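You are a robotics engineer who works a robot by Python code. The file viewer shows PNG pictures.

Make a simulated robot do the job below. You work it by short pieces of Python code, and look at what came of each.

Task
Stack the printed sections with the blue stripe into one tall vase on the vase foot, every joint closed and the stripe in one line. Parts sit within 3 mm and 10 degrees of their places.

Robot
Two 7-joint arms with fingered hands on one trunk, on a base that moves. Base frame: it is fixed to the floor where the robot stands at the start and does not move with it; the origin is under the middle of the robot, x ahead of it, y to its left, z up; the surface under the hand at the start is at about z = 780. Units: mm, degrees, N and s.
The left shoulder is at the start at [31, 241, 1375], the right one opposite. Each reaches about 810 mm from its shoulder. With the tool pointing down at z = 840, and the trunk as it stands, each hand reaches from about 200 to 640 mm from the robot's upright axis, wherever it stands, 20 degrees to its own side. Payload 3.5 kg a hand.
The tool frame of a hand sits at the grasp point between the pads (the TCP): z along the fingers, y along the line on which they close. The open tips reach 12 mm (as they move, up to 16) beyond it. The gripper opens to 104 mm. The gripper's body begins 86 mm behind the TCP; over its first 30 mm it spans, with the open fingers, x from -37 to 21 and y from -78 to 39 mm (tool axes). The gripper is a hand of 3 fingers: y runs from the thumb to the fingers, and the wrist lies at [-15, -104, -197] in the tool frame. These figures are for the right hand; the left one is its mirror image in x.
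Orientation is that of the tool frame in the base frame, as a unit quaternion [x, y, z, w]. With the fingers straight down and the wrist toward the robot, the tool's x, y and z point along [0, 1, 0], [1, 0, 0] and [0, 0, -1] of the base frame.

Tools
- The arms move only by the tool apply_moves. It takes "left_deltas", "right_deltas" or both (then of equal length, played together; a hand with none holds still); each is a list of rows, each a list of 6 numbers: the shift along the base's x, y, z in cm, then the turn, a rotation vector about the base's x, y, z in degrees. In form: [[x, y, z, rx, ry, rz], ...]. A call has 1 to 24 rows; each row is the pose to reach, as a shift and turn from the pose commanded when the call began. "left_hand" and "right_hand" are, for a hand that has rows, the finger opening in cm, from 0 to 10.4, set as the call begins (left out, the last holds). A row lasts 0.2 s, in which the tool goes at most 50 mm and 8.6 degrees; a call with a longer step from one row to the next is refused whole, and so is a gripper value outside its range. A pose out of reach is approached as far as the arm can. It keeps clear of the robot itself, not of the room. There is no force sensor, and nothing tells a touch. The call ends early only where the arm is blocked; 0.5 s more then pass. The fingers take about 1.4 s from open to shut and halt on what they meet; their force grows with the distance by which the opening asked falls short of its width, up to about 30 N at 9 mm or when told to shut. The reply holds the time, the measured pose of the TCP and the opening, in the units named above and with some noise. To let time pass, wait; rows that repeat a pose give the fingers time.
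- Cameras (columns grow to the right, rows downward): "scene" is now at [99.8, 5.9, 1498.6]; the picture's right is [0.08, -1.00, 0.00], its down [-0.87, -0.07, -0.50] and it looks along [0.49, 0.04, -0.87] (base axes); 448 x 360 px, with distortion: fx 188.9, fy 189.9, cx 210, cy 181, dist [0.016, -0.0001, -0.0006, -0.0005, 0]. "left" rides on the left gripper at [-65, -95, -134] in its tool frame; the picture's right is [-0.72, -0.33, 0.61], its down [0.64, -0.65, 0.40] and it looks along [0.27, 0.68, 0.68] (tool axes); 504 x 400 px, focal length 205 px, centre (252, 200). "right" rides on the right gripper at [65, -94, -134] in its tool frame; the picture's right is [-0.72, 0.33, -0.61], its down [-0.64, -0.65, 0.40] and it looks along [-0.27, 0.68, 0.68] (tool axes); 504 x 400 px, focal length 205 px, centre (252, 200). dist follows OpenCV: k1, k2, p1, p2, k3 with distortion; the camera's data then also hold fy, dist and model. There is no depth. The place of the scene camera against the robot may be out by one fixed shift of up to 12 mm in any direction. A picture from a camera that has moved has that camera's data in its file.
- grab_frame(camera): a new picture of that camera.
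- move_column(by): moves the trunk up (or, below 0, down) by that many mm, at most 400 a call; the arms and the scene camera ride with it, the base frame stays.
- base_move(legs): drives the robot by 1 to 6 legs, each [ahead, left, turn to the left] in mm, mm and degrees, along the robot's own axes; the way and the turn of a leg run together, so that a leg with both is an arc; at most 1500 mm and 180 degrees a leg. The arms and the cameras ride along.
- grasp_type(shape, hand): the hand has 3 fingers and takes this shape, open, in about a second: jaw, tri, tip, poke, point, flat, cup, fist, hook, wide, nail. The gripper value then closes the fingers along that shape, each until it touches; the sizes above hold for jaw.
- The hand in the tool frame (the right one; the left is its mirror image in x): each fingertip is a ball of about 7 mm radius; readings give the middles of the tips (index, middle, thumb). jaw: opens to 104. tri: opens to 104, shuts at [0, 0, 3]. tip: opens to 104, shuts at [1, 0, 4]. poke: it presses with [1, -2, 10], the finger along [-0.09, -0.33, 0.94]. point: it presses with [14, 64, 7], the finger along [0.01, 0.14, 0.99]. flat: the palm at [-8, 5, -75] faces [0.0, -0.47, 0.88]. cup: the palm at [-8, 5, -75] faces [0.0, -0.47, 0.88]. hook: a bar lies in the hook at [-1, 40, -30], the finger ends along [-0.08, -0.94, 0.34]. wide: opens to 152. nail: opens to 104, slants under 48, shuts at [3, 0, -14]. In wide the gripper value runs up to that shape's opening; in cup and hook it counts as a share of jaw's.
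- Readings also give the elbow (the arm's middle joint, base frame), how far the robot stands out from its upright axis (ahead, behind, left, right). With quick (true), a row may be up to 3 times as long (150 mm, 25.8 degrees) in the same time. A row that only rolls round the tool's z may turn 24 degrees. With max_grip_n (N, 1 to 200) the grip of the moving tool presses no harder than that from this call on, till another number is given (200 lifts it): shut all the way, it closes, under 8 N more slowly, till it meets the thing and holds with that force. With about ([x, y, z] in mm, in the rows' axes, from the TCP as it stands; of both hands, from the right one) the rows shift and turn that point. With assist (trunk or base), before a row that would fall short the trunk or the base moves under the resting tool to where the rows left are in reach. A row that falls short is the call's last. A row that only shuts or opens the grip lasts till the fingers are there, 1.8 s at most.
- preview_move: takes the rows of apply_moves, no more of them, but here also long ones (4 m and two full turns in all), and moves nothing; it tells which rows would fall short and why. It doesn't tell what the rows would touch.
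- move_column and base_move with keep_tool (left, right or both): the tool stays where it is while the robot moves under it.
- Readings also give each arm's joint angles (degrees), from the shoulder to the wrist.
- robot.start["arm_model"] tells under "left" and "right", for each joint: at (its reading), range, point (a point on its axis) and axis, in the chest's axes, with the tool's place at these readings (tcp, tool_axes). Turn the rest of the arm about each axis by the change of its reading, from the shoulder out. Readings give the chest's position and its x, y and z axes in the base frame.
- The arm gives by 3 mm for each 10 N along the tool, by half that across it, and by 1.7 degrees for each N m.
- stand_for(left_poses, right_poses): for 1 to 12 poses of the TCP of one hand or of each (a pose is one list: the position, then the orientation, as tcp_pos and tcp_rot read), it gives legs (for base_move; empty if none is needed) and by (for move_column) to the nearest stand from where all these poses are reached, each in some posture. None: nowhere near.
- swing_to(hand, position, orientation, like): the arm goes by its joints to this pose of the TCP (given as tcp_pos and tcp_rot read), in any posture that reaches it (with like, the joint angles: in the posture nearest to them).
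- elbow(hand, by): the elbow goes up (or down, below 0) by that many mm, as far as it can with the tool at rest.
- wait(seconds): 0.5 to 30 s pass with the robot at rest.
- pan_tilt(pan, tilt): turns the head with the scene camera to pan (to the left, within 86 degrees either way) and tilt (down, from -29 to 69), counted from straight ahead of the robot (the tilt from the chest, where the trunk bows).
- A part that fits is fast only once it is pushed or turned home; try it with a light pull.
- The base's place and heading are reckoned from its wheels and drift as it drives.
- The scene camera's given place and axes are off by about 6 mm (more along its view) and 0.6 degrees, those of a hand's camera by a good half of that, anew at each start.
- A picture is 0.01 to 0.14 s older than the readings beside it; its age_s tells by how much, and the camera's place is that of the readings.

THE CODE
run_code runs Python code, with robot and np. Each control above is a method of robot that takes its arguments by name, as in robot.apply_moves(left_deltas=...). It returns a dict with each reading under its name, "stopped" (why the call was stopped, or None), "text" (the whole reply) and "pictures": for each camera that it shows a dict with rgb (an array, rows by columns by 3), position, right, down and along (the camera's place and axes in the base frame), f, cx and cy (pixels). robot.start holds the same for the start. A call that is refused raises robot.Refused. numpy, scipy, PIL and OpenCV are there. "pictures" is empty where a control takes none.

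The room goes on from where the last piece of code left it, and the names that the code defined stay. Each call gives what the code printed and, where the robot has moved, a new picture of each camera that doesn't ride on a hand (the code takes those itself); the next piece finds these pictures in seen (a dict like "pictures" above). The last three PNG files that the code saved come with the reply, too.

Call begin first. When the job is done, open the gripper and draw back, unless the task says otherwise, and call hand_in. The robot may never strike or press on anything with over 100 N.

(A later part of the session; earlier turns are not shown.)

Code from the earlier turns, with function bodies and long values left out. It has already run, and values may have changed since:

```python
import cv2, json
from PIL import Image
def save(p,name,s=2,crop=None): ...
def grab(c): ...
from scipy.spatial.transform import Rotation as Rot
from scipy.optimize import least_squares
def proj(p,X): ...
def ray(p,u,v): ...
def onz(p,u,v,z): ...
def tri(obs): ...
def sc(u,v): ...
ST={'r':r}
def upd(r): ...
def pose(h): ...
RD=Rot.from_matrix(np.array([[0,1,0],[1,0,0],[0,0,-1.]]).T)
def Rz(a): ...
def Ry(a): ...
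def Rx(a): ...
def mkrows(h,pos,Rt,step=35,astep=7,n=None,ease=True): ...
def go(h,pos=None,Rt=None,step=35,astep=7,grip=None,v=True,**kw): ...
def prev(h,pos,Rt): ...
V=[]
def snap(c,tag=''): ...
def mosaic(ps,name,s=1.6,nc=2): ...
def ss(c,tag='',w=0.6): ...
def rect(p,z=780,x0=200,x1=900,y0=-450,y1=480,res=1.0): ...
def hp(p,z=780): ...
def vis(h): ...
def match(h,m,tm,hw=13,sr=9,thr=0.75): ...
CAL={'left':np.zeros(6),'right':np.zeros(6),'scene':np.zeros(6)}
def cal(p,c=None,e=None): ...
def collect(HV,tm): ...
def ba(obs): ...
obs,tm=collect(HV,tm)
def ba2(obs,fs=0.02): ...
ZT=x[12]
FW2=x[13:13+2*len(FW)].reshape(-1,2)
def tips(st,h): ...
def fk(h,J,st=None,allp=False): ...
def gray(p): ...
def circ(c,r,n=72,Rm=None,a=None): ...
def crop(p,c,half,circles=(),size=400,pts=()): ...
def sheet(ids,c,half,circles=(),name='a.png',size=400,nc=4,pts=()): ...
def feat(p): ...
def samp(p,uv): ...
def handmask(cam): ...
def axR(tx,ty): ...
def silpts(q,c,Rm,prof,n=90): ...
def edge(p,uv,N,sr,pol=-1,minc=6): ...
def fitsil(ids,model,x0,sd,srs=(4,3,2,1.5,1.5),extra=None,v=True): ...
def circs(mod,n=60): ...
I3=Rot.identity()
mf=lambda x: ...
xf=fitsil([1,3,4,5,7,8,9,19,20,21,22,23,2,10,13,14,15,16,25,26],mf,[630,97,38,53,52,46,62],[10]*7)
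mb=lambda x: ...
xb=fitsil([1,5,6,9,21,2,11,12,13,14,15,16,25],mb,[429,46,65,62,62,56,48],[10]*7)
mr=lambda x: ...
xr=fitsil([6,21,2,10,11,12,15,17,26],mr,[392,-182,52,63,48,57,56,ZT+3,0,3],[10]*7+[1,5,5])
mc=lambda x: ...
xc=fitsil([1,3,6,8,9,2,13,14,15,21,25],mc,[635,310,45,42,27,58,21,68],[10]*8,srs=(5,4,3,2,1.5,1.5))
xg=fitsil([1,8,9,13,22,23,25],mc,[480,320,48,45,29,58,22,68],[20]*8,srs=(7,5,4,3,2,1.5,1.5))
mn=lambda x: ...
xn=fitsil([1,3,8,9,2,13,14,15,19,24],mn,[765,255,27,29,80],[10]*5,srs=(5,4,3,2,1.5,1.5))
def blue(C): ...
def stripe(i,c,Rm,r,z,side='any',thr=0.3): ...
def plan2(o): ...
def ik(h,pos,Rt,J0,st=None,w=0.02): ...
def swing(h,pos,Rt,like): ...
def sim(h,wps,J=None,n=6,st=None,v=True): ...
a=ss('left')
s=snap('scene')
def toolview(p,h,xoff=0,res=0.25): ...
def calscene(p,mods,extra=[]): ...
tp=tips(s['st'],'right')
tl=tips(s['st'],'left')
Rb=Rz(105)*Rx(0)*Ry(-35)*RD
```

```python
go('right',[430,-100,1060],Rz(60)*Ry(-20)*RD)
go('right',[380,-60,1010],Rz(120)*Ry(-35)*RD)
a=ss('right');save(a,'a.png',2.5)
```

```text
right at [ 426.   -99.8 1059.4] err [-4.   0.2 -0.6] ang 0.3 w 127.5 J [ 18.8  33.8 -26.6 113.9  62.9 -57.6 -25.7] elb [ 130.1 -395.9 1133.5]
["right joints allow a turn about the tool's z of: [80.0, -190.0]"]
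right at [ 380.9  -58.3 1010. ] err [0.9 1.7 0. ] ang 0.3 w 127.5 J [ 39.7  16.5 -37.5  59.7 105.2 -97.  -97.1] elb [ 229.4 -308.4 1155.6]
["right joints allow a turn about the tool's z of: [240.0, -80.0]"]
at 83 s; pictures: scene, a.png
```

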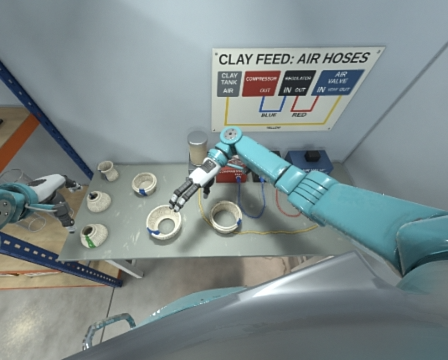

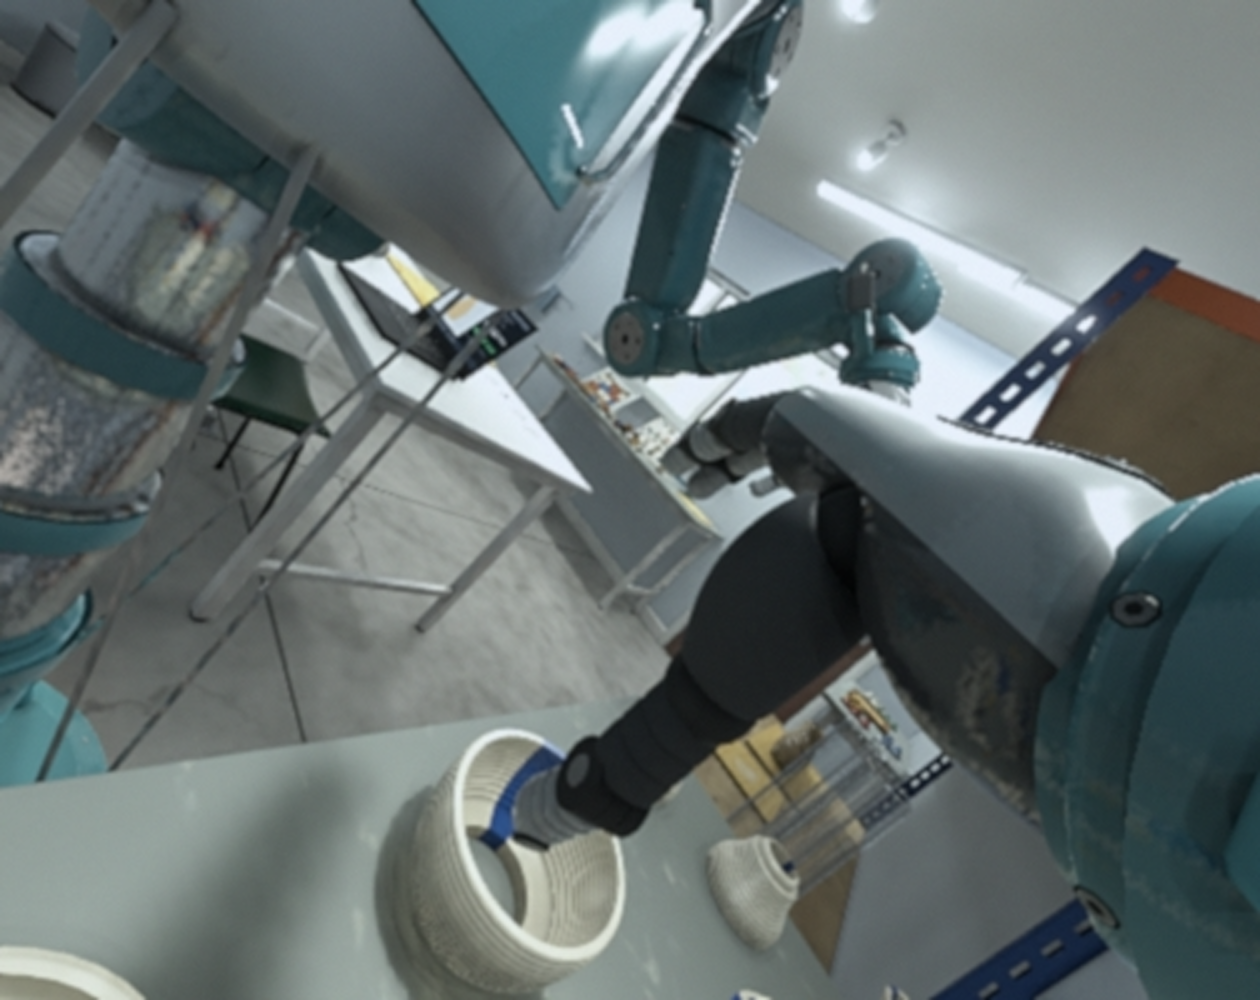

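```python
go('right',[430,-100,1060],Rz(60)*Ry(-20)*RD)
go('right',[370,-180,1060],Rz(30)*RD)
r=upd(robot.base_move(legs=[[85,0,0]]));print(r['text'])
r=upd(robot.move_column(by=-100));print(r['text'])
r=upd(robot.pan_tilt(pan=5,tilt=52))
```

```text
right at [ 430.3 -100.  1061.6] err [0.3 0.  1.6] ang 0.3 w 127.5 J [ 20.8  35.7 -29.3 113.2  64.  -55.5 -24.8] elb [ 136.4 -407.9 1143.3]
["right joints allow a turn about the tool's z of: [90.0, -180.0]"]
right at [ 368.7 -179.2 1059.5] err [-1.3  0.8 -0.5] ang 0.5 w 127.5 J [ 12.9  40.4 -24.6 134.   35.6 -81.5  17.5] elb [ 104.2 -425.4 1145.3]
["right joints allow a turn about the tool's z of: [70.0, -220.0]"]
t: 88.8
left_tcp_pos: [503.0, 227.8, 1078.1]
left_tcp_rot: [0.708, 0.706, -0.001, 0.002]
left_gripper_width: 104.0
left_shape: jaw
left_fingertips: [[-5.4, 58.2, 2.7], [10.4, 58.8, 3.7], [0.0, -58.5, 2.9]]
left_joint angles: [15.4, 27.0, -15.9, 129.3, 17.3, -97.5, 28.8]
left_elbow: [207.3, 370.4, 1118.4]
right_tcp_pos: [451.8, -180.0, 1059.9]
right_tcp_rot: [0.499, 0.866, 0.003, 0.003]
right_gripper_width: 127.5
right_shape: wide
right_fingertips: [[6.0, 69.4, -4.8], [-10.9, 71.7, -3.3], [-0.1, -71.8, -5.0]]
right_joint angles: [13.0, 40.4, -24.6, 133.9, 35.8, -81.5, 17.3]
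right_elbow: [188.0, -427.0, 1149.0]
trunk travel left (down, up): [-470.0, 284.0]
robot x, y, heading: [82.2, -0.6, -0.1]
stands out: [495.0, 240.0, 439.0, 500.0]
chest position: [94.8, -0.1, 1374.8]
chest axes: [[0.9995, -0.0016, -0.0313], [0.0016, 1.0, 0.0], [0.0313, -0.0001, 0.9995]]
head pan, tilt: [-17.1, 54.9]
t: 90.6
left_tcp_pos: [503.3, 227.1, 977.9]
left_tcp_rot: [0.708, 0.706, 0.0, 0.003]
left_gripper_width: 104.0
left_shape: jaw
left_fingertips: [[-5.4, 58.2, 2.7], [10.4, 58.8, 3.7], [0.0, -58.5, 2.9]]
left_joint angles: [15.0, 25.9, -14.0, 133.1, 16.1, -99.2, 27.7]
left_elbow: [208.6, 364.9, 1009.4]
right_tcp_pos: [452.7, -179.8, 961.5]
right_tcp_rot: [0.499, 0.866, 0.002, 0.005]
right_gripper_width: 127.5
right_shape: wide
right_fingertips: [[6.0, 69.4, -4.8], [-10.9, 71.7, -3.3], [-0.1, -71.8, -5.0]]
right_joint angles: [15.4, 45.2, -27.5, 137.4, 35.6, -79.5, 22.3]
right_elbow: [199.6, -445.7, 1060.5]
trunk travel left (down, up): [-370.0, 384.0]
robot x, y, heading: [82.5, -0.6, -0.1]
stands out: [495.0, 240.0, 433.0, 518.0]
chest position: [111.3, 1.0, 1275.8]
chest axes: [[0.997, -0.0016, -0.078], [0.0016, 1.0, 0.0], [0.078, -0.0001, 0.997]]
head pan, tilt: [-17.1, 54.9]
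at 92 s; pictures: scene
```

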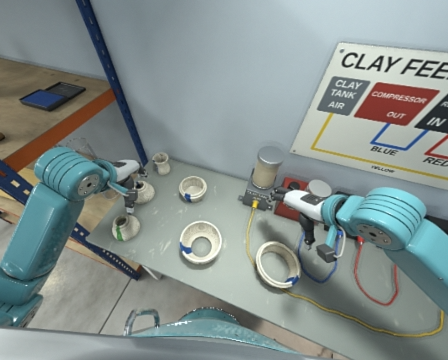

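```python
FM=FW2.copy()
def marks(p,Tw=np.zeros(3)):
    q=tomap(cal(p),Tw);h,m=hp(q,ZT)
    o=match(h,m,tm);k=np.array(list(o.keys()),int)
    uv=np.array([proj(q,[o[j][0],o[j][1],ZT])[0] for j in k]).reshape(-1,2)
    return k,uv
PIV=np.array([550,50,0.])
def m2w(X,Tw):return Rz(Tw[2]).apply(np.array(X,float)-PIV)+PIV+[Tw[0],Tw[1],0]
def tomap(q,Tw):
    q=dict(q);Ri=Rz(-Tw[2]);q['position']=Ri.apply(q['position']-PIV-[Tw[0],Tw[1],0])+PIV
    for k in('right','down','along'):q[k]=Ri.apply(q[k])
    return q
ESD=np.array([.4,.4,.4,.08,.08,.08])
def regw(ps,Tw):
    for it in range(2):
        M=[marks(p,Tw) for p in ps]
        def res(x):
            r=[]
            for n,(p,(k,uv)) in enumerate(zip(ps,M)):
                e=x[3+6*n:9+6*n]
                if len(k):r.append(((proj(cal(p,None,e),m2w(np.c_[FM[k],np.full(len(k),ZT)],x[:3]))-uv)/0.2).ravel())
                r.append(e/ESD)
            return np.concatenate(r)
        s_=least_squares(res,np.r_[Tw,np.zeros(6*len(ps))],loss='soft_l1');Tw=s_.x[:3]
        for n,p in enumerate(ps):p['e']=s_.x[3+6*n:9+6*n]
    with np.printoptions(precision=2):print('Tw',Tw,[len(k) for k,uv in M],np.median(np.abs(s_.fun))*.2,[p['e'] for p in ps])
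    return Tw
a=ss('left');b=snap('right')
go('right',[440,-170,930],Rz(55)*RD);c=ss('right')
go('left',[540,200,990],Rz(-20)*RD);d=ss('left')
Tl=regw([a,d],np.zeros(3));Tr=regw([b,c],np.zeros(3));TW=regw([a,b,c,d],Tl)
mosaic([a,b,c,d],'a.png')
```

```text
right at [ 441.8 -169.4  930.6] err [1.8 0.6 0.6] ang 0.2 w 127.5 J [ 17.7  50.  -32.3 129.3  53.4 -67.   -4.6] elb [ 202.5 -460.6 1080.3]
["right joints allow a turn about the tool's z of: [100.0, -210.0]"]
left at [540.  199.6 989. ] err [ 0.  -0.4 -1. ] ang 0.5 w 104.0 J [ 24.7  26.8 -16.4 123.   30.8 -93.8  12.4] elb [ 249.   370.7 1028.7]
["left joints allow a turn about the tool's z of: [210.0, -50.0]"]
Tw [ 0.33 -0.6   0.02] [11, 9] 0.06464229594876082 [array([ 0.08,  0.06, -0.13,  0.02,  0.05,  0.04]), array([-0.04,  0.03,  0.22, -0.04, -0.03, -0.04])]
Tw [-0.99 -0.46  0.02] [10, 8] 0.04599763220401581 [array([-0.07,  0.11, -0.33, -0.06, -0.07,  0.01]), array([ 0.33, -0.09,  0.12,  0.01,  0.06, -0.03])]
Tw [-0.14 -0.57  0.01] [11, 10, 8, 9] 0.05750663374484179 [array([ 0.1 ,  0.22, -0.37,  0.01,  0.09,  0.07]), array([ 0.1 ,  0.05, -0.11, -0.07, -0.  ,  0.01]), array([ 0.59, -0.06,  0.29, -0.02,  0.12, -0.05]), array([ 0.02,  0.04,  0.  , -0.04,  0.02,  0.  ])]
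at 96 s; pictures: scene, a.png
```

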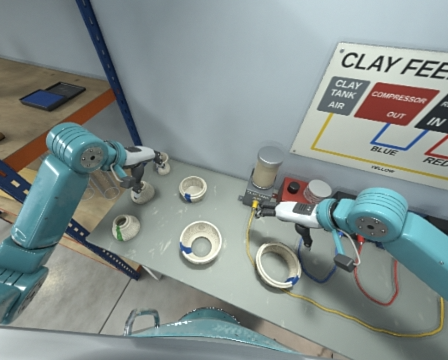

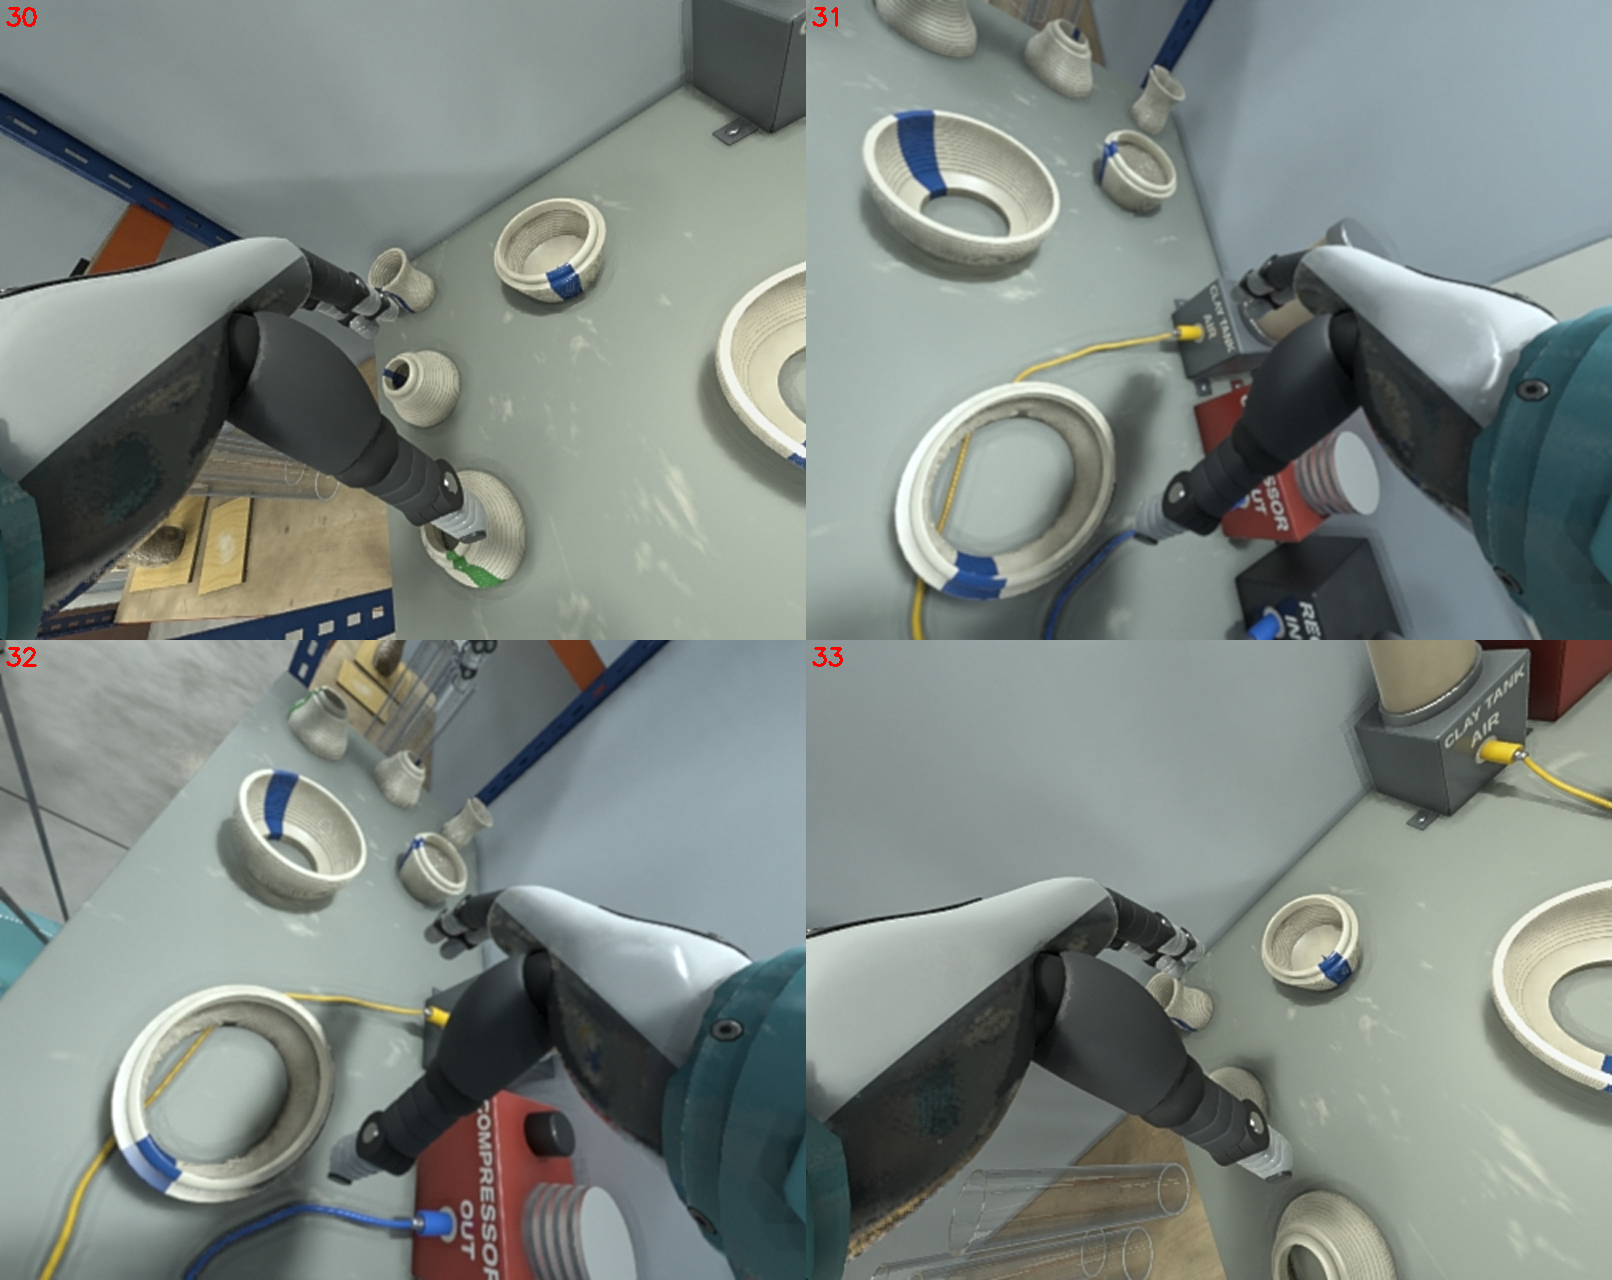

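```python
def fine(h,pos,Rt,tol=0.5,n=3,**kw):
    for k in range(n):
        upd(robot.wait(seconds=0.5))
        p,Rr=pose(h)
        if np.linalg.norm(p-pos)<tol and np.degrees((Rt*Rr.inv()).magnitude())<0.35:break
        go(h,pos,Rt,v=False,step=10,**kw)
    else: upd(robot.wait(seconds=0.5))
    p,Rr=pose(h);print(h,'fine',p,p-pos,(Rr*Rt.inv()).as_rotvec(degrees=True),'w',ST['r'][h+'_gripper_width'])
RA=Rz(75)*RD
cA=np.array([xr[0]-0.5,xr[1]-0.5,0])
pA=cA+RA.apply([1.3,0,0])+[0,0,826]
J=sim('right',[(pA+[0,0,70],RA),(pA,RA),(pA+[0,0,140],RA),([560,0,970],Rz(40)*RD),([642,101,930],Rz(15.7)*RD),([642,101,876],Rz(15.7)*RD)])
go('left',[470,290,1000],RD)
go('right',pA+[0,0,65],RA,grip=152)
fine('right',pA+[0,0,65],RA)
a=snap('right');regw([a],TW)
x2=fitsil([31,32,a['i']],mr,xr,[3,3,.3,.3,.3,.3,.3,2,3,3])
save(a,'a.png',3)
```

```text
right [ 386.6 -183.4  896. ] err 0.0 minj6 59 [ 11.9  57.8 -35.1 127.9  67.1 -58.5 -30.2] elb [ 176.6 -486.1 1104.6] wr [ 374.1 -288.2 1093.3]
right [ 386.6 -183.4  826. ] err 0.0 minj6 52 [  8.7  52.6 -39.5 116.9  64.  -51.9 -39. ] elb [ 167.5 -468.3 1079.4] wr [ 374.1 -288.2 1023.3]
right [ 386.6 -183.4  966. ] err 0.0 minj6 54 [ 18.2  61.5 -30.4 136.   74.  -65.5 -22.6] elb [ 192.1 -497.9 1128.5] wr [ 374.1 -288.2 1163.3]
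right [560.   0. 970.] err 0.0 minj6 71 [ 44.4  12.9 -47.8 102.7  30.8 -81.9  16.1] elb [ 337.5 -286.6 1058.1] wr [ 489.6  -78.7 1167.2]
right [642. 101. 930.] err 0.0 minj6 71 [ 53.7 -12.9 -51.6  59.9   8.7 -70.8  37.7] elb [ 361.8 -151.1 1099.6] wr [ 545.5   58.2 1127.2]
right [642. 101. 876.] err 0.0 minj6 61 [ 51.4 -14.3 -53.2  50.7   6.7 -61.1  38.9] elb [ 352.4 -143.5 1091.7] wr [ 545.5   58.2 1073.2]
left at [ 469.7  289.6 1002.3] err [-0.3 -0.4  2.3] ang 0.3 w 104.0 J [  7.   34.1   1.7 140.2  28.9 -99.8  25.2] elb [ 174.3  410.6 1024.7]
["left joints allow a turn about the tool's z of: [230.0, -30.0]"]
right at [ 384.7 -185.3  892.6] err [-1.9 -1.9  1.6] ang 0.3 w 152.0 J [ 11.5  58.4 -35.6 127.7  67.4 -57.4 -30.7] elb [ 175.6 -489.9 1103.7]
["right joints allow a turn about the tool's z of: [130.0, -230.0]"]
right fine [ 387.4 -181.9  890. ] [ 0.8  1.5 -1. ] [ 0.3 -0.4  0.2] w 152.1
Tw [-1.43  1.28  0.13] [3] 0.024154984411051635 [array([ 0.06, -0.04, -0.07,  0.02,  0.02,  0.  ])]
[ 388.05 -180.11   53.89   57.12   63.18   63.88   51.02  780.25    4.89
    0.26] med px 0.29 [79, 75, 38]
at 102 s; pictures: scene, a.png
```

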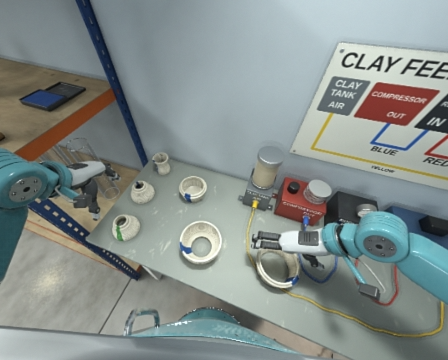

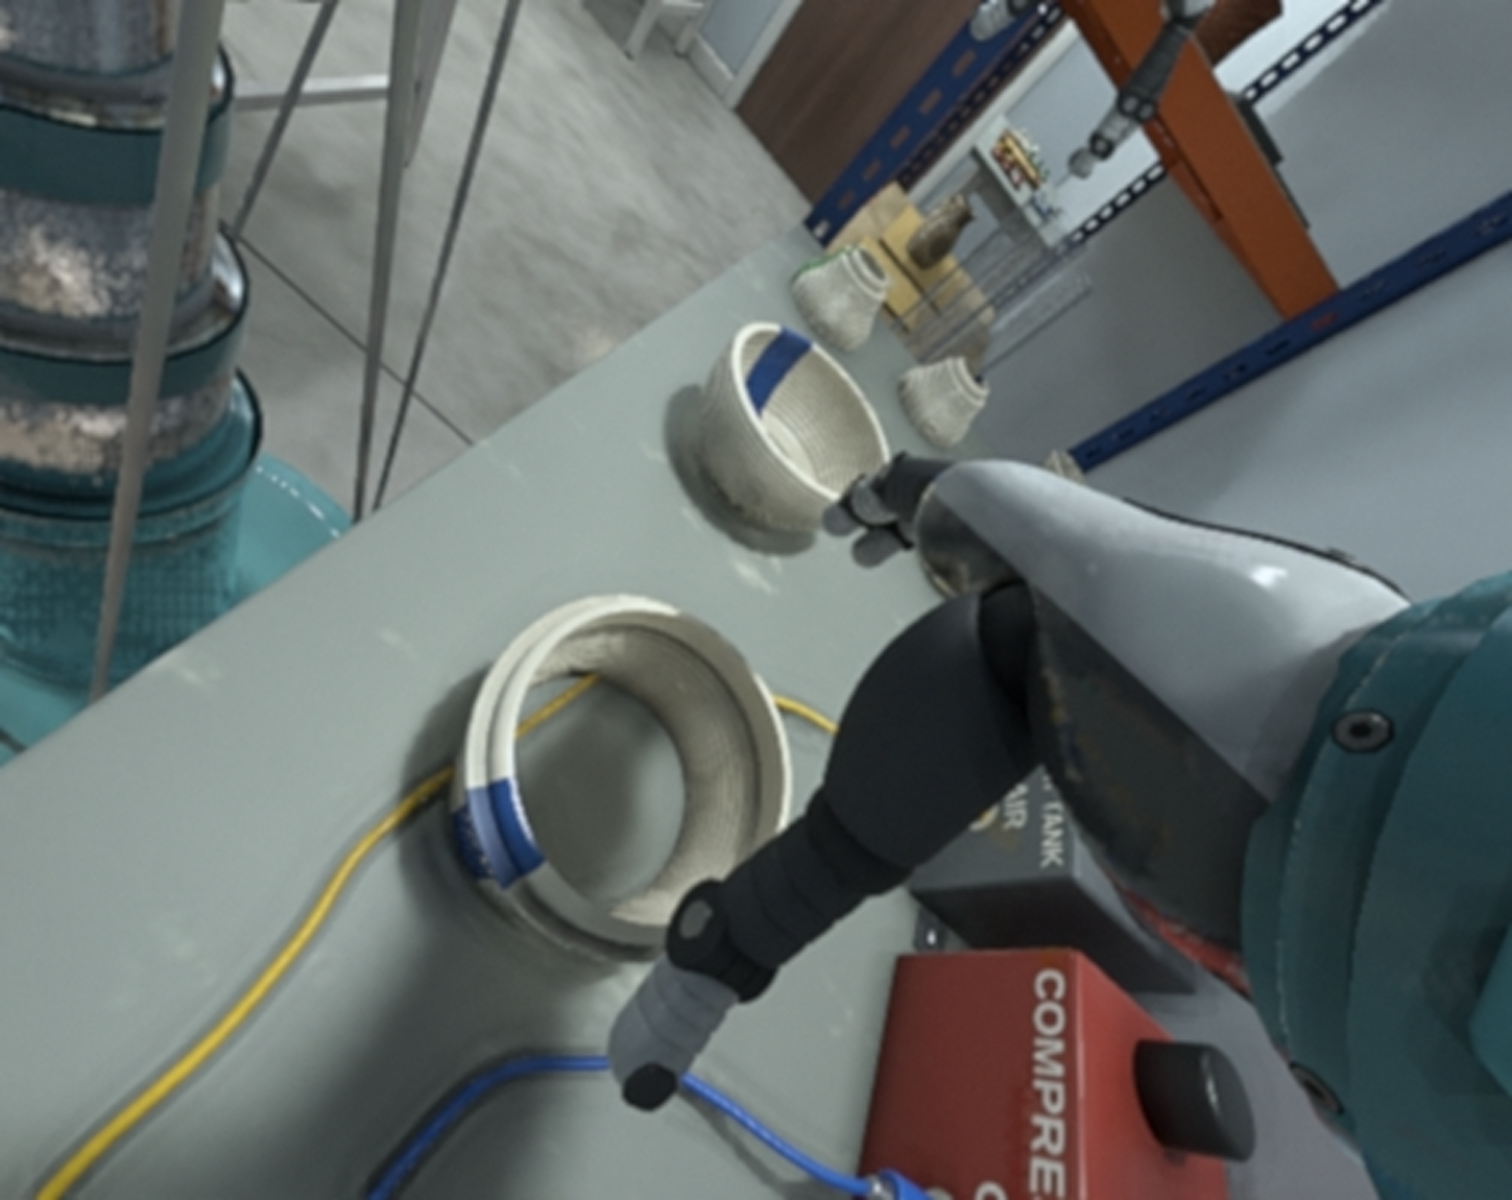

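```python
a['e']=np.zeros(6)
sheet([31,32,a['i']],[388,-183,820],90,circs(mr(xr)),name='a.png',size=520,nc=3)
def mv(h,d,rv=(0,0,0),n=1,hold=0,**kw):
    rows=[list(map(float,np.r_[np.array(d)/10*s,np.array(rv)*s])) for s in np.arange(1,n+1)/n]
    rows+=[rows[-1]]*hold
    return upd(robot.apply_moves(**{h+'_deltas':rows},**kw))
p0,R0=pose('right')
for d in [(0,0,0),(0,0,1),(0,0,1),(0,-1,0),(0,-1,0),(0,1,0),(0,0,0),(0,0,-2)]:
    mv('right',d,hold=3);p1=pose('right')[0];upd(robot.wait(seconds=0.7));print(d,p1-p0,pose('right')[0]-p0,(pose('right')[1]*RA.inv()).as_rotvec(degrees=True),ST['r']['chest position'])
```

```text
(0, 0, 0) [0. 0. 0.] [0. 0. 0.] [ 0.3 -0.4  0.2] [111.9, 0.7, 1276.6]
(0, 0, 1) [-0.4 -0.5  1.9] [-0.4 -0.5  1.8] [ 0.3 -0.4  0.2] [111.9, 0.7, 1276.6]
(0, 0, 1) [0.3 0.4 1.8] [0.2 0.4 1.8] [ 0.3 -0.4  0.2] [111.9, 0.7, 1276.6]
(0, -1, 0) [ 1.  -0.6  1.8] [ 1.  -0.5  1.8] [ 0.3 -0.4  0.2] [111.9, 0.7, 1276.6]
(0, -1, 0) [-0.4 -2.4  2.4] [-0.3 -2.4  2.4] [ 0.3 -0.4  0.2] [111.9, 0.7, 1276.6]
(0, 1, 0) [-0.1  0.1  2.1] [-0.1  0.1  2.1] [ 0.3 -0.4  0.2] [111.9, 0.7, 1276.6]
(0, 0, 0) [-0.1  0.1  2.1] [-0.1  0.1  2.1] [ 0.3 -0.4  0.2] [111.9, 0.7, 1276.6]
(0, 0, -2) [0.3 0.4 0. ] [0.3 0.4 0. ] [ 0.3 -0.4  0.2] [111.9, 0.7, 1276.6]
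at 115 s; pictures: scene, a.png
```

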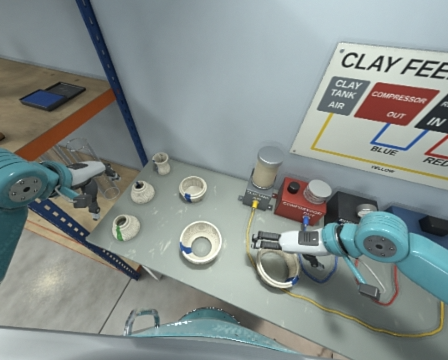

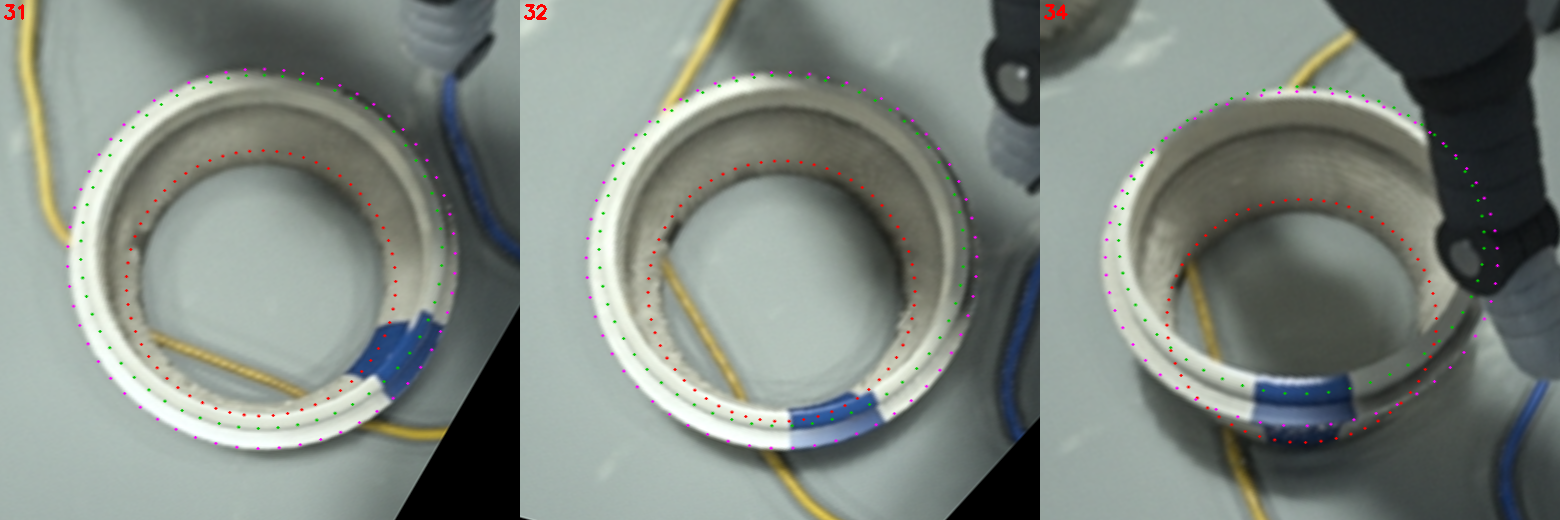

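```python
CMD={h:pose(h) for h in('left','right')}
def extra(r):return [l for l in r['text'].split('\n') if not l.startswith(('t:','left_','right_','trunk travel','robot x','stands out','chest','head','left joints allow','right joints allow'))]
def go(h,pos=None,Rt=None,step=30,astep=6,grip=None,v=True,hold=1,**kw):
    p0,R0=CMD[h]
    pos=p0 if pos is None else np.array(pos,float);Rt=R0 if Rt is None else Rt
    d=pos-p0;rv=(Rt*R0.inv()).as_rotvec(degrees=True)
    n=max(1,int(np.ceil(max(np.linalg.norm(d)/step,np.linalg.norm(rv)/astep))))
    if n>=4:
        n=int(np.ceil(n*1.25));t=np.arange(1,n+1)/n;ta=0.2
        S_=np.where(t<ta,t*t/(2*ta),np.where(t>1-ta,1-ta-(1-t)**2/(2*ta),t-ta/2))/(1-ta)
    else:S_=np.arange(1,n+1)/n
    S_=list(S_)+[1.0]*hold;s0=0;bad=False
    while S_:
        ch,S_=S_[:24],S_[24:]
        a={h+'_deltas':[list(map(float,np.r_[d/10*(s-s0),rv*(s-s0)])) for s in ch]}
        if grip is not None:a[h+'_hand']=grip/10
        r=upd(robot.apply_moves(**a,**kw));s0=ch[-1]
        if r.get('stopped') or any('short' in l or 'out of reach' in l for l in extra(r)):bad=True;break
    CMD[h]=pose(h) if bad else (pos,Rt)
    p,Rr=pose(h)
    if v or bad:
        print(h,'at',p,'err',p-pos,(Rr*Rt.inv()).as_rotvec(degrees=True),'w',r[h+'_gripper_width'],'J',np.array(r[h+'_joint angles']),'elb',np.array(r[h+'_elbow']),extra(r) or '')
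    if bad:raise RuntimeError('move fell short')
    return r
def grip(h,w,f=None,hold=0):
    kw={} if f is None else dict(max_grip_n=f)
    r=upd(robot.apply_moves(**{h+'_deltas':[[0]*6]*(1+hold),h+'_hand':w/10},**kw))
    print(h,'w',r[h+'_gripper_width'],r[h+'_fingertips'],pose(h)[0],extra(r) or '')
    return r
go('right',pA+[0,0,25],RA,step=15)
go('right',pA,RA,step=8)
a=ss('right')
grip('right',0,14);upd(robot.wait(seconds=0.7));print(ST['r']['right_gripper_width'],ST['r']['right_fingertips'])
b=snap('right');c=snap('left')
mosaic([a,b],'a.png',1.6)
```

```text
right at [ 385.7 -184.6  853. ] err [-0.9 -1.2  2. ] [-0.2  0.1  0.1] w 152.1 J [  9.8  55.3 -38.6 121.8  64.5 -54.1 -34.9] elb [ 173.1 -478.7 1087.5] 
right at [ 385.1 -185.5  827.3] err [-1.5 -2.1  1.3] [-0.2  0.1  0.1] w 152.1 J [  9.2  53.2 -40.2 117.3  63.9 -51.7 -38.4] elb [ 167.6 -470.3 1081.8] 
right w 0.0 [[7.1, 4.4, 3.9], [-10.9, 4.5, 4.5], [0.7, -8.7, 3.0]] [ 385.  -185.6  827.5] 
0.0 [[7.9, 2.1, 4.1], [-10.5, 2.1, 2.9], [0.4, -3.5, 1.8]]
at 124 s; pictures: scene, a.png
```

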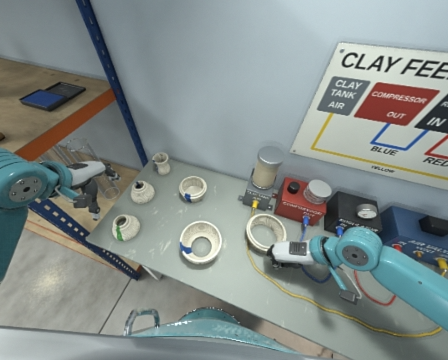

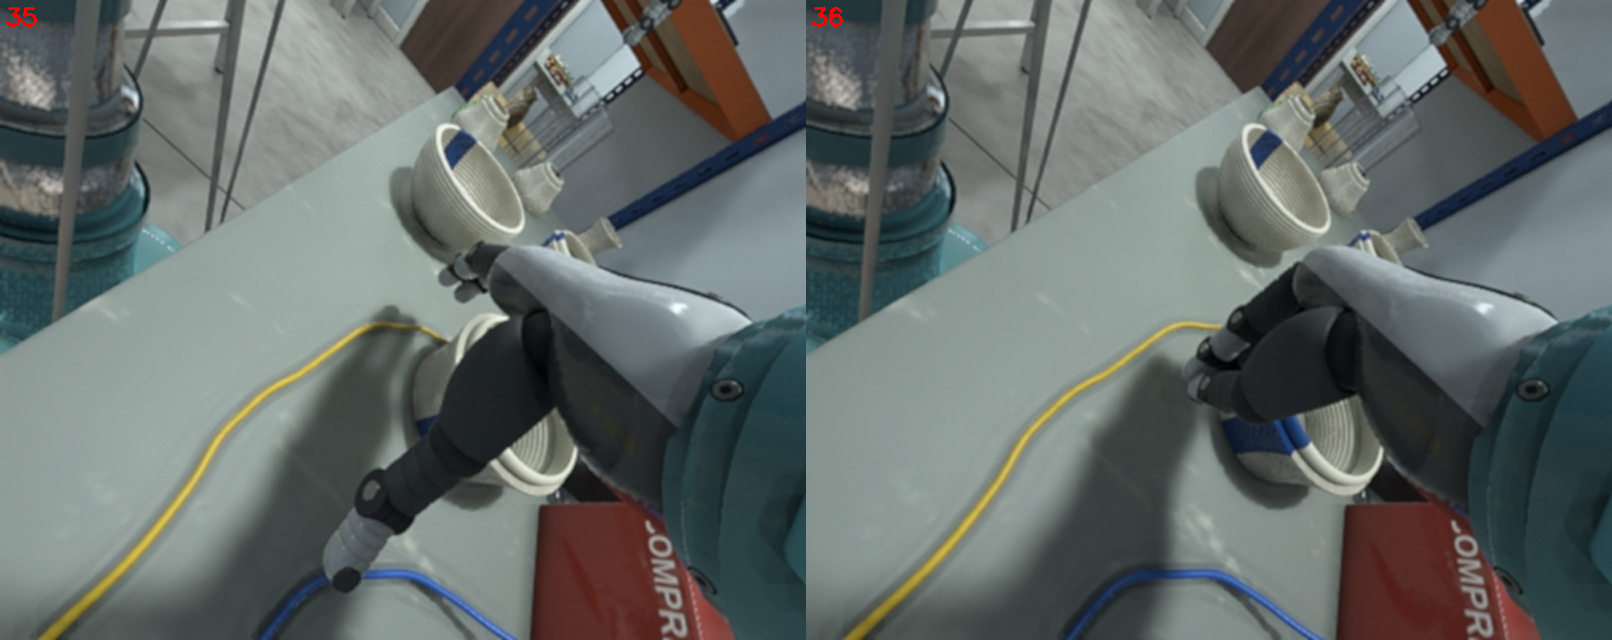

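```python
go('right',pA+[0,0,110],RA,step=15)
a=ss('right')
go('right',[430,-190,960],Rz(30)*RD);b=ss('right')
go('right',[420,-230,940],Rz(50)*RD);c=ss('right')
s=snap('scene')
mosaic([a,b,c,V[37]],'a.png',1.6);save(s,'b.png',5,(160,140,380,330))
```

```text
right at [ 386.8 -183.3  936.3] err [0.2 0.1 0.3] [-0.2  0.1 -0.1] w 0.0 J [ 16.2  60.6 -33.6 133.   70.7 -62.3 -25.1] elb [ 185.7 -494.1 1122.1] 
right at [ 428.  -190.8  961.4] err [-2.  -0.8  1.4] [ 0.   0.3 -0.1] w 0.0 J [ 11.5  50.8 -26.6 141.8  36.3 -77.1  25.9] elb [ 181.  -464.6 1077.7] 
right at [ 421.  -230.7  940.3] err [ 1.  -0.7  0.3] [-0.2 -0.2 -0.2] w 0.0 J [  6.   66.2 -23.2 133.9  59.  -55.2  -1.5] elb [ 161.  -510.4 1146.4]
at 132 s; pictures: scene, a.png, b.png
```

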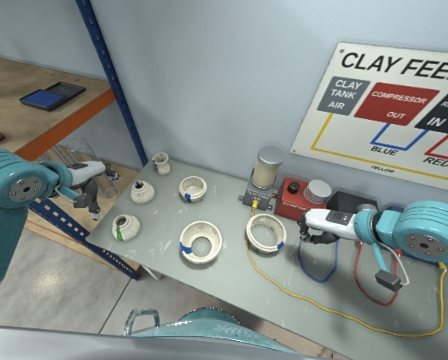

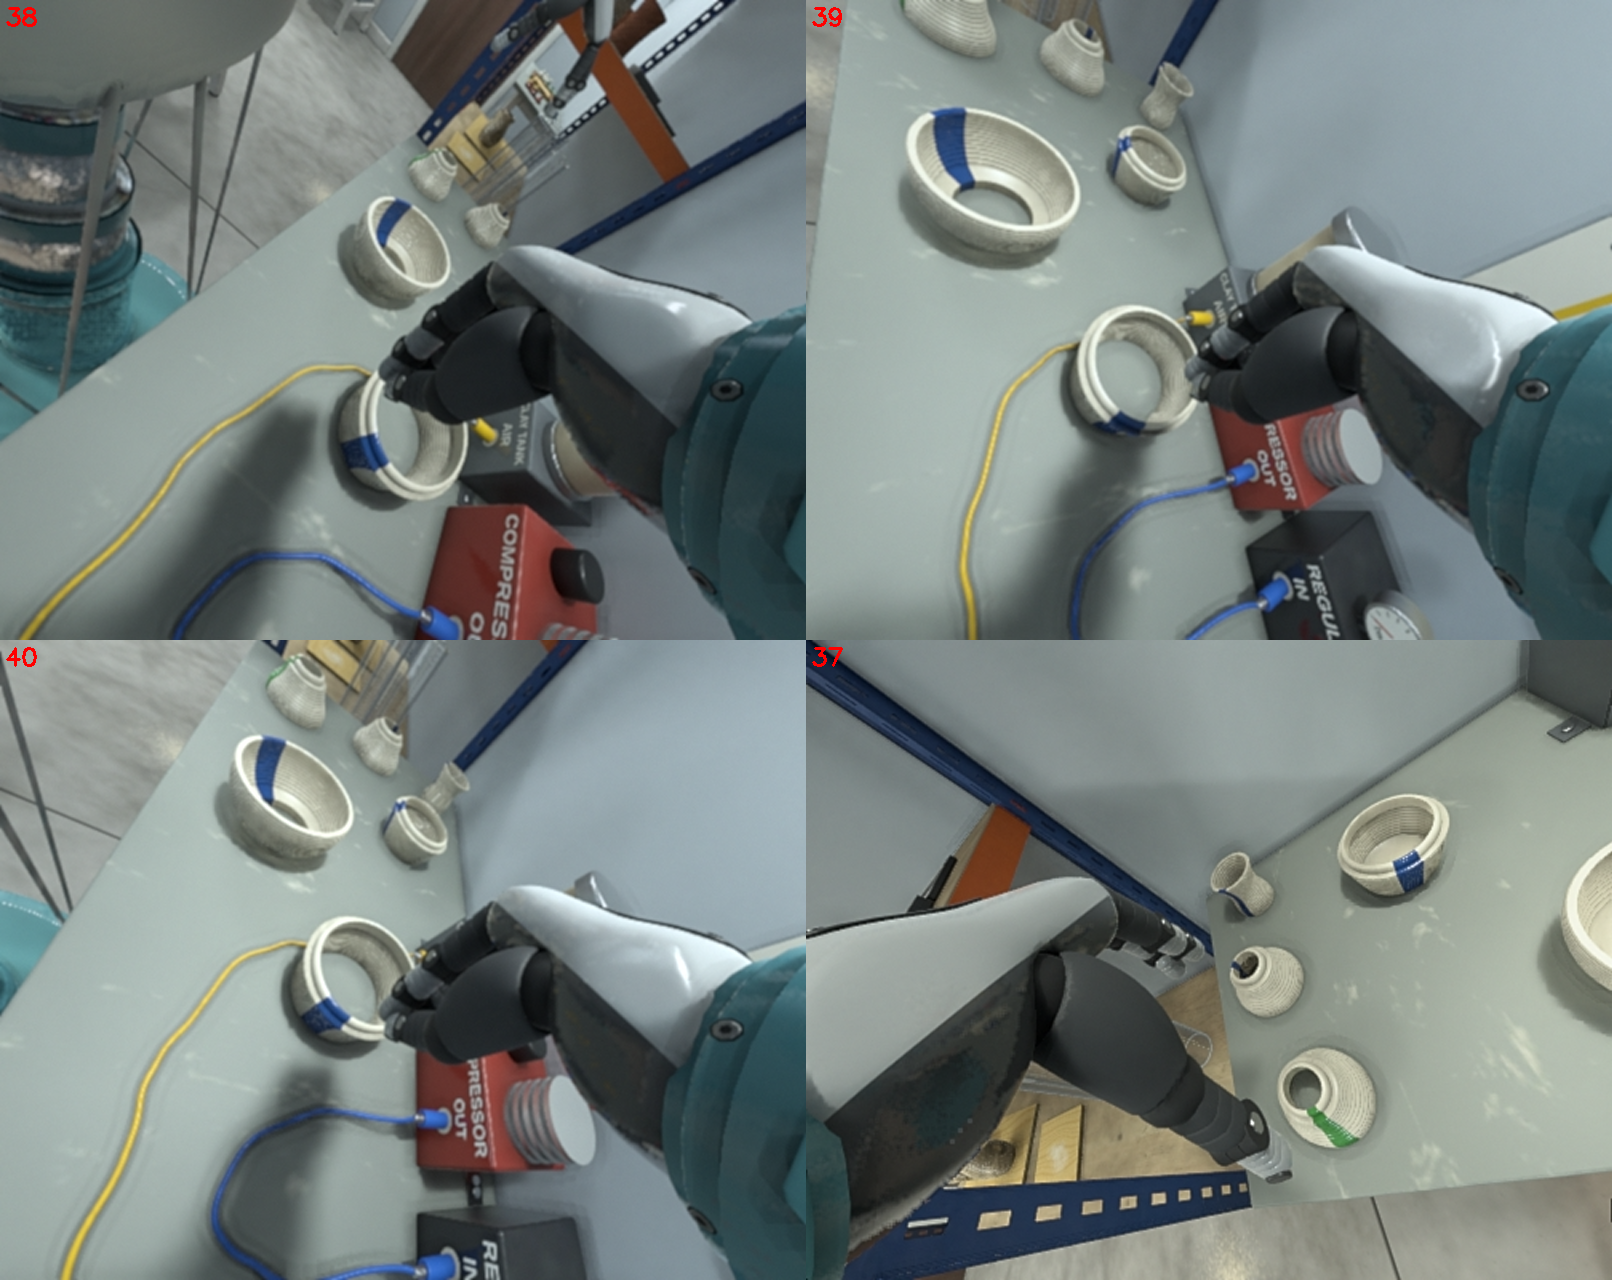

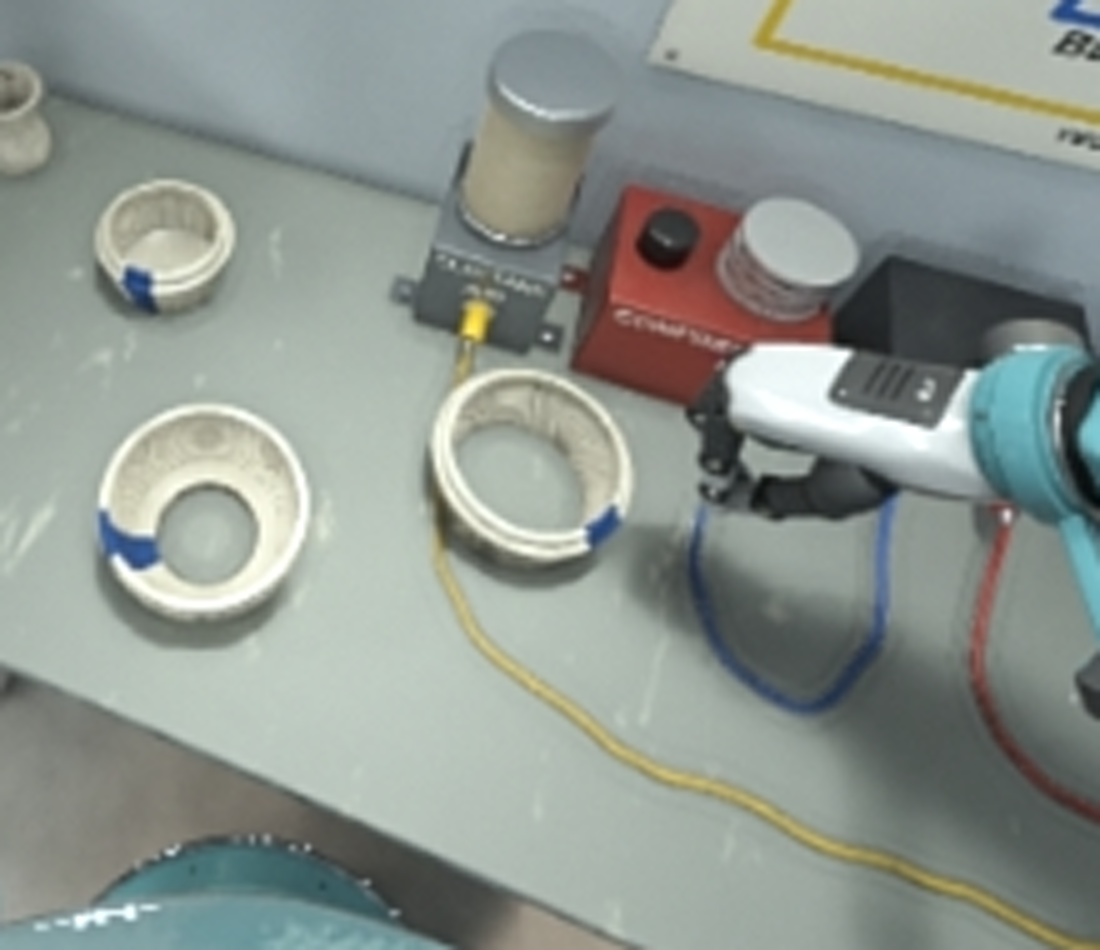

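```python
for p in (a,b,c):regw([p],TW)
PA=[(52.6,0.5),(63.3,54.8),(57.1,63.7)]
def mfix(prof):return lambda x:(np.array(x[:3]),axR(x[3],x[4]),prof)
c0=onz(cal(s),160+533/5,140+457/5,845);print(c0)
xa=fitsil([38,39,40,41],mfix(PA),[c0[0],c0[1],ZT+1,0,0],[20,20,1,2,2],srs=(6,4,3,2,1.5,1.5))
xa=fitsil([38,39,40],mfix(PA),xa,[20,20,2,2,2],srs=(2,1.5,1.5))
print([stripe(i,xa[:3],I3,55,63) for i in (38,39,40)])
sheet([38,39,40,41],xa[:3]+[0,0,40],100,circs(mfix(PA)(xa)),name='a.png',size=400,nc=4)
# obstacles
print('tank plug',tri([(cal(V[11]),622/2.5,422/2.5),(cal(V[10]),510/2.5,427/2.5),(cal(V[5]),955/2.5,265/2.5)]))
print('compressor corner',onz(cal(V[5]),1074/2.5,221/2.5,ZT),onz(cal(V[40]),418/1.6,(1168-640)/1.6,ZT))
```

```text
Tw [-3.11 -1.41 -0.32] [4] 0.04177992774818051 [array([ 0.06, -0.04, -0.07,  0.05,  0.02,  0.03])]
Tw [-0.07 -0.18  0.1 ] [10] 0.03780828969987742 [array([ 0.07, -0.04, -0.08, -0.01,  0.01, -0.01])]
Tw [-3.11 -0.25  0.02] [8] 0.030362382616573313 [array([-0.  ,  0.  ,  0.  , -0.01, -0.01, -0.  ])]
[ 475.4 -159.3  845. ]
[ 482.68 -159.42  781.61   -0.17   -2.43] med px 0.30 [33, 74, 56, 64]
[ 481.25 -159.34  781.59   -0.03   -1.28] med px 0.30 [33, 75, 58]
[(np.float64(221.8), 23.0), (np.float64(221.8), 25.0), (np.float64(220.5), 23.5)]
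tank plug (array([ 581.6, -131.3,  825.1]), [array([0.7, 0.1]), array([-1. ,  0.3]), array([-0.1, -0.3])])
compressor corner [ 580.  -212.3  780.6] [ 540.1 -344.9  780.6]
at 132 s; pictures: a.png
```

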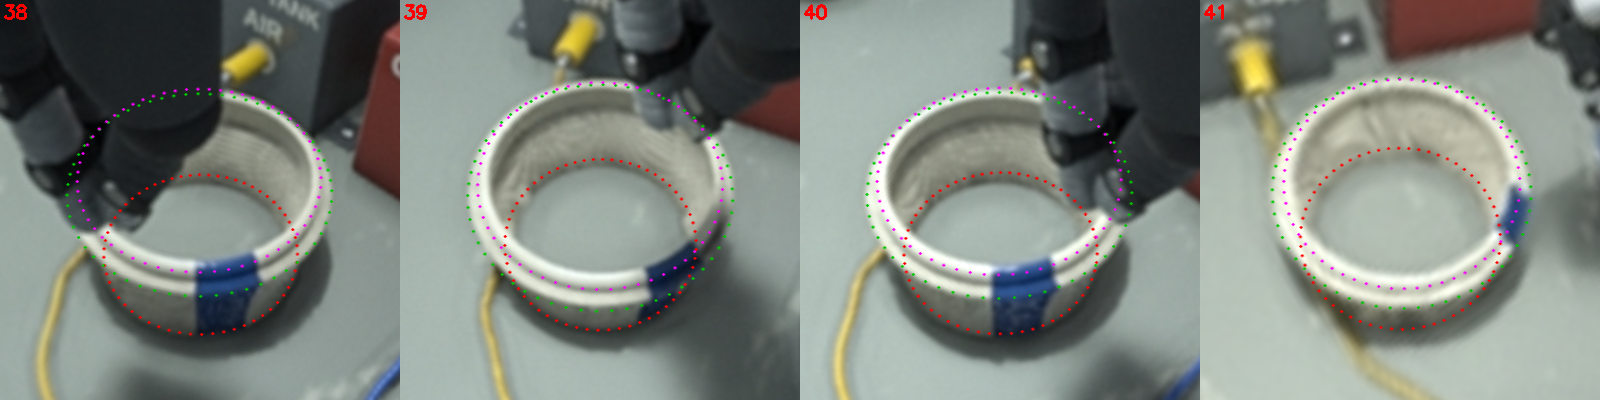

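```python
def reg(p,v=True,sd=(1.5,1.5,1.5,.15,.15,.15)):
    p['e']=np.zeros(6);sd=np.array(sd)*(3 if p['cam']=='scene' else 1)
    for it in range(2):
        k,uv=marks(p)
        if len(k)==0:break
        W=np.c_[FM[k],np.full(len(k),ZT)]
        s_=least_squares(lambda e:np.r_[((proj(cal(p,None,e),W)-uv)/0.2).ravel(),e/sd],p['e'],loss='soft_l1');p['e']=s_.x
    if p['cam']!='scene':
        t,Rr=truepose(p);d=t-p['st'][p['cam']+'_tcp_pos']
        if v:print('view',p['i'],len(k),'marks; true-reported tcp',d,'e',np.round(p['e'],2).tolist())
        return d
def cammat(q):return np.stack([q['right'],q['down'],q['along']],1)
def truepose(p):
    h=p['cam'];t=np.array(p['st'][h+'_tcp_pos']);Rr=Rot.from_quat(p['st'][h+'_tcp_rot'])
    q0=cal(p,None,np.zeros(6));q1=cal(p);D=Rot.from_matrix(cammat(q1)@cammat(q0).T)
    return q1['position']+D.apply(t-q0['position']),D*Rr
for i in (30,31,32,33,34,35,36,37,38,39,40,41):reg(V[i])
xa=fitsil([38,39,40],mfix(PA),[481,-159,ZT,0,0],[20,20,1,2,2],srs=(3,2,1.5,1.5))
sheet([38,39,40,41],xa[:3]+[0,0,40],100,circs(mfix(PA)(xa)),name='a.png',size=400,nc=4)
```

```text
view 30 11 marks; true-reported tcp [-0.5  0.4 -0. ] e [-0.15, 0.69, -0.24, 0.05, 0.04, 0.07]
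view 31 10 marks; true-reported tcp [-0.   0.2  0.4] e [0.26, -0.71, -0.22, -0.11, -0.03, 0.01]
view 32 8 marks; true-reported tcp [1.7 0.7 0.3] e [1.2, -0.54, 1.13, -0.01, 0.04, -0.04]
view 33 9 marks; true-reported tcp [ 0.1  0.5 -0.4] e [-0.05, 0.26, 0.48, -0.1, -0.03, -0.03]
view 34 3 marks; true-reported tcp [ 0.9 -0.8  0.3] e [0.54, 0.72, -0.28, -0.07, 0.08, 0.05]
view 35 0 marks; true-reported tcp [0. 0. 0.] e [0.0, 0.0, 0.0, 0.0, 0.0, 0.0]
view 36 0 marks; true-reported tcp [0. 0. 0.] e [0.0, 0.0, 0.0, 0.0, 0.0, 0.0]
view 37 12 marks; true-reported tcp [ 1.2 -0.4 -0.6] e [0.01, -0.4, 1.06, 0.14, 0.08, -0.01]
view 38 4 marks; true-reported tcp [ 2.3 -0.1  1.6] e [2.72, 0.68, -0.21, 0.06, -0.01, -0.1]
view 39 10 marks; true-reported tcp [-0.2  0.3  0.5] e [-0.04, -0.75, -0.34, -0.1, 0.02, 0.02]
view 40 8 marks; true-reported tcp [2.5 0.1 0.2] e [1.84, -0.15, 1.59, -0.04, 0.05, 0.01]
[ 482.32 -159.63  782.32   -0.35    0.05] med px 0.14 [32, 72, 58]
at 132 s; pictures: a.png
```

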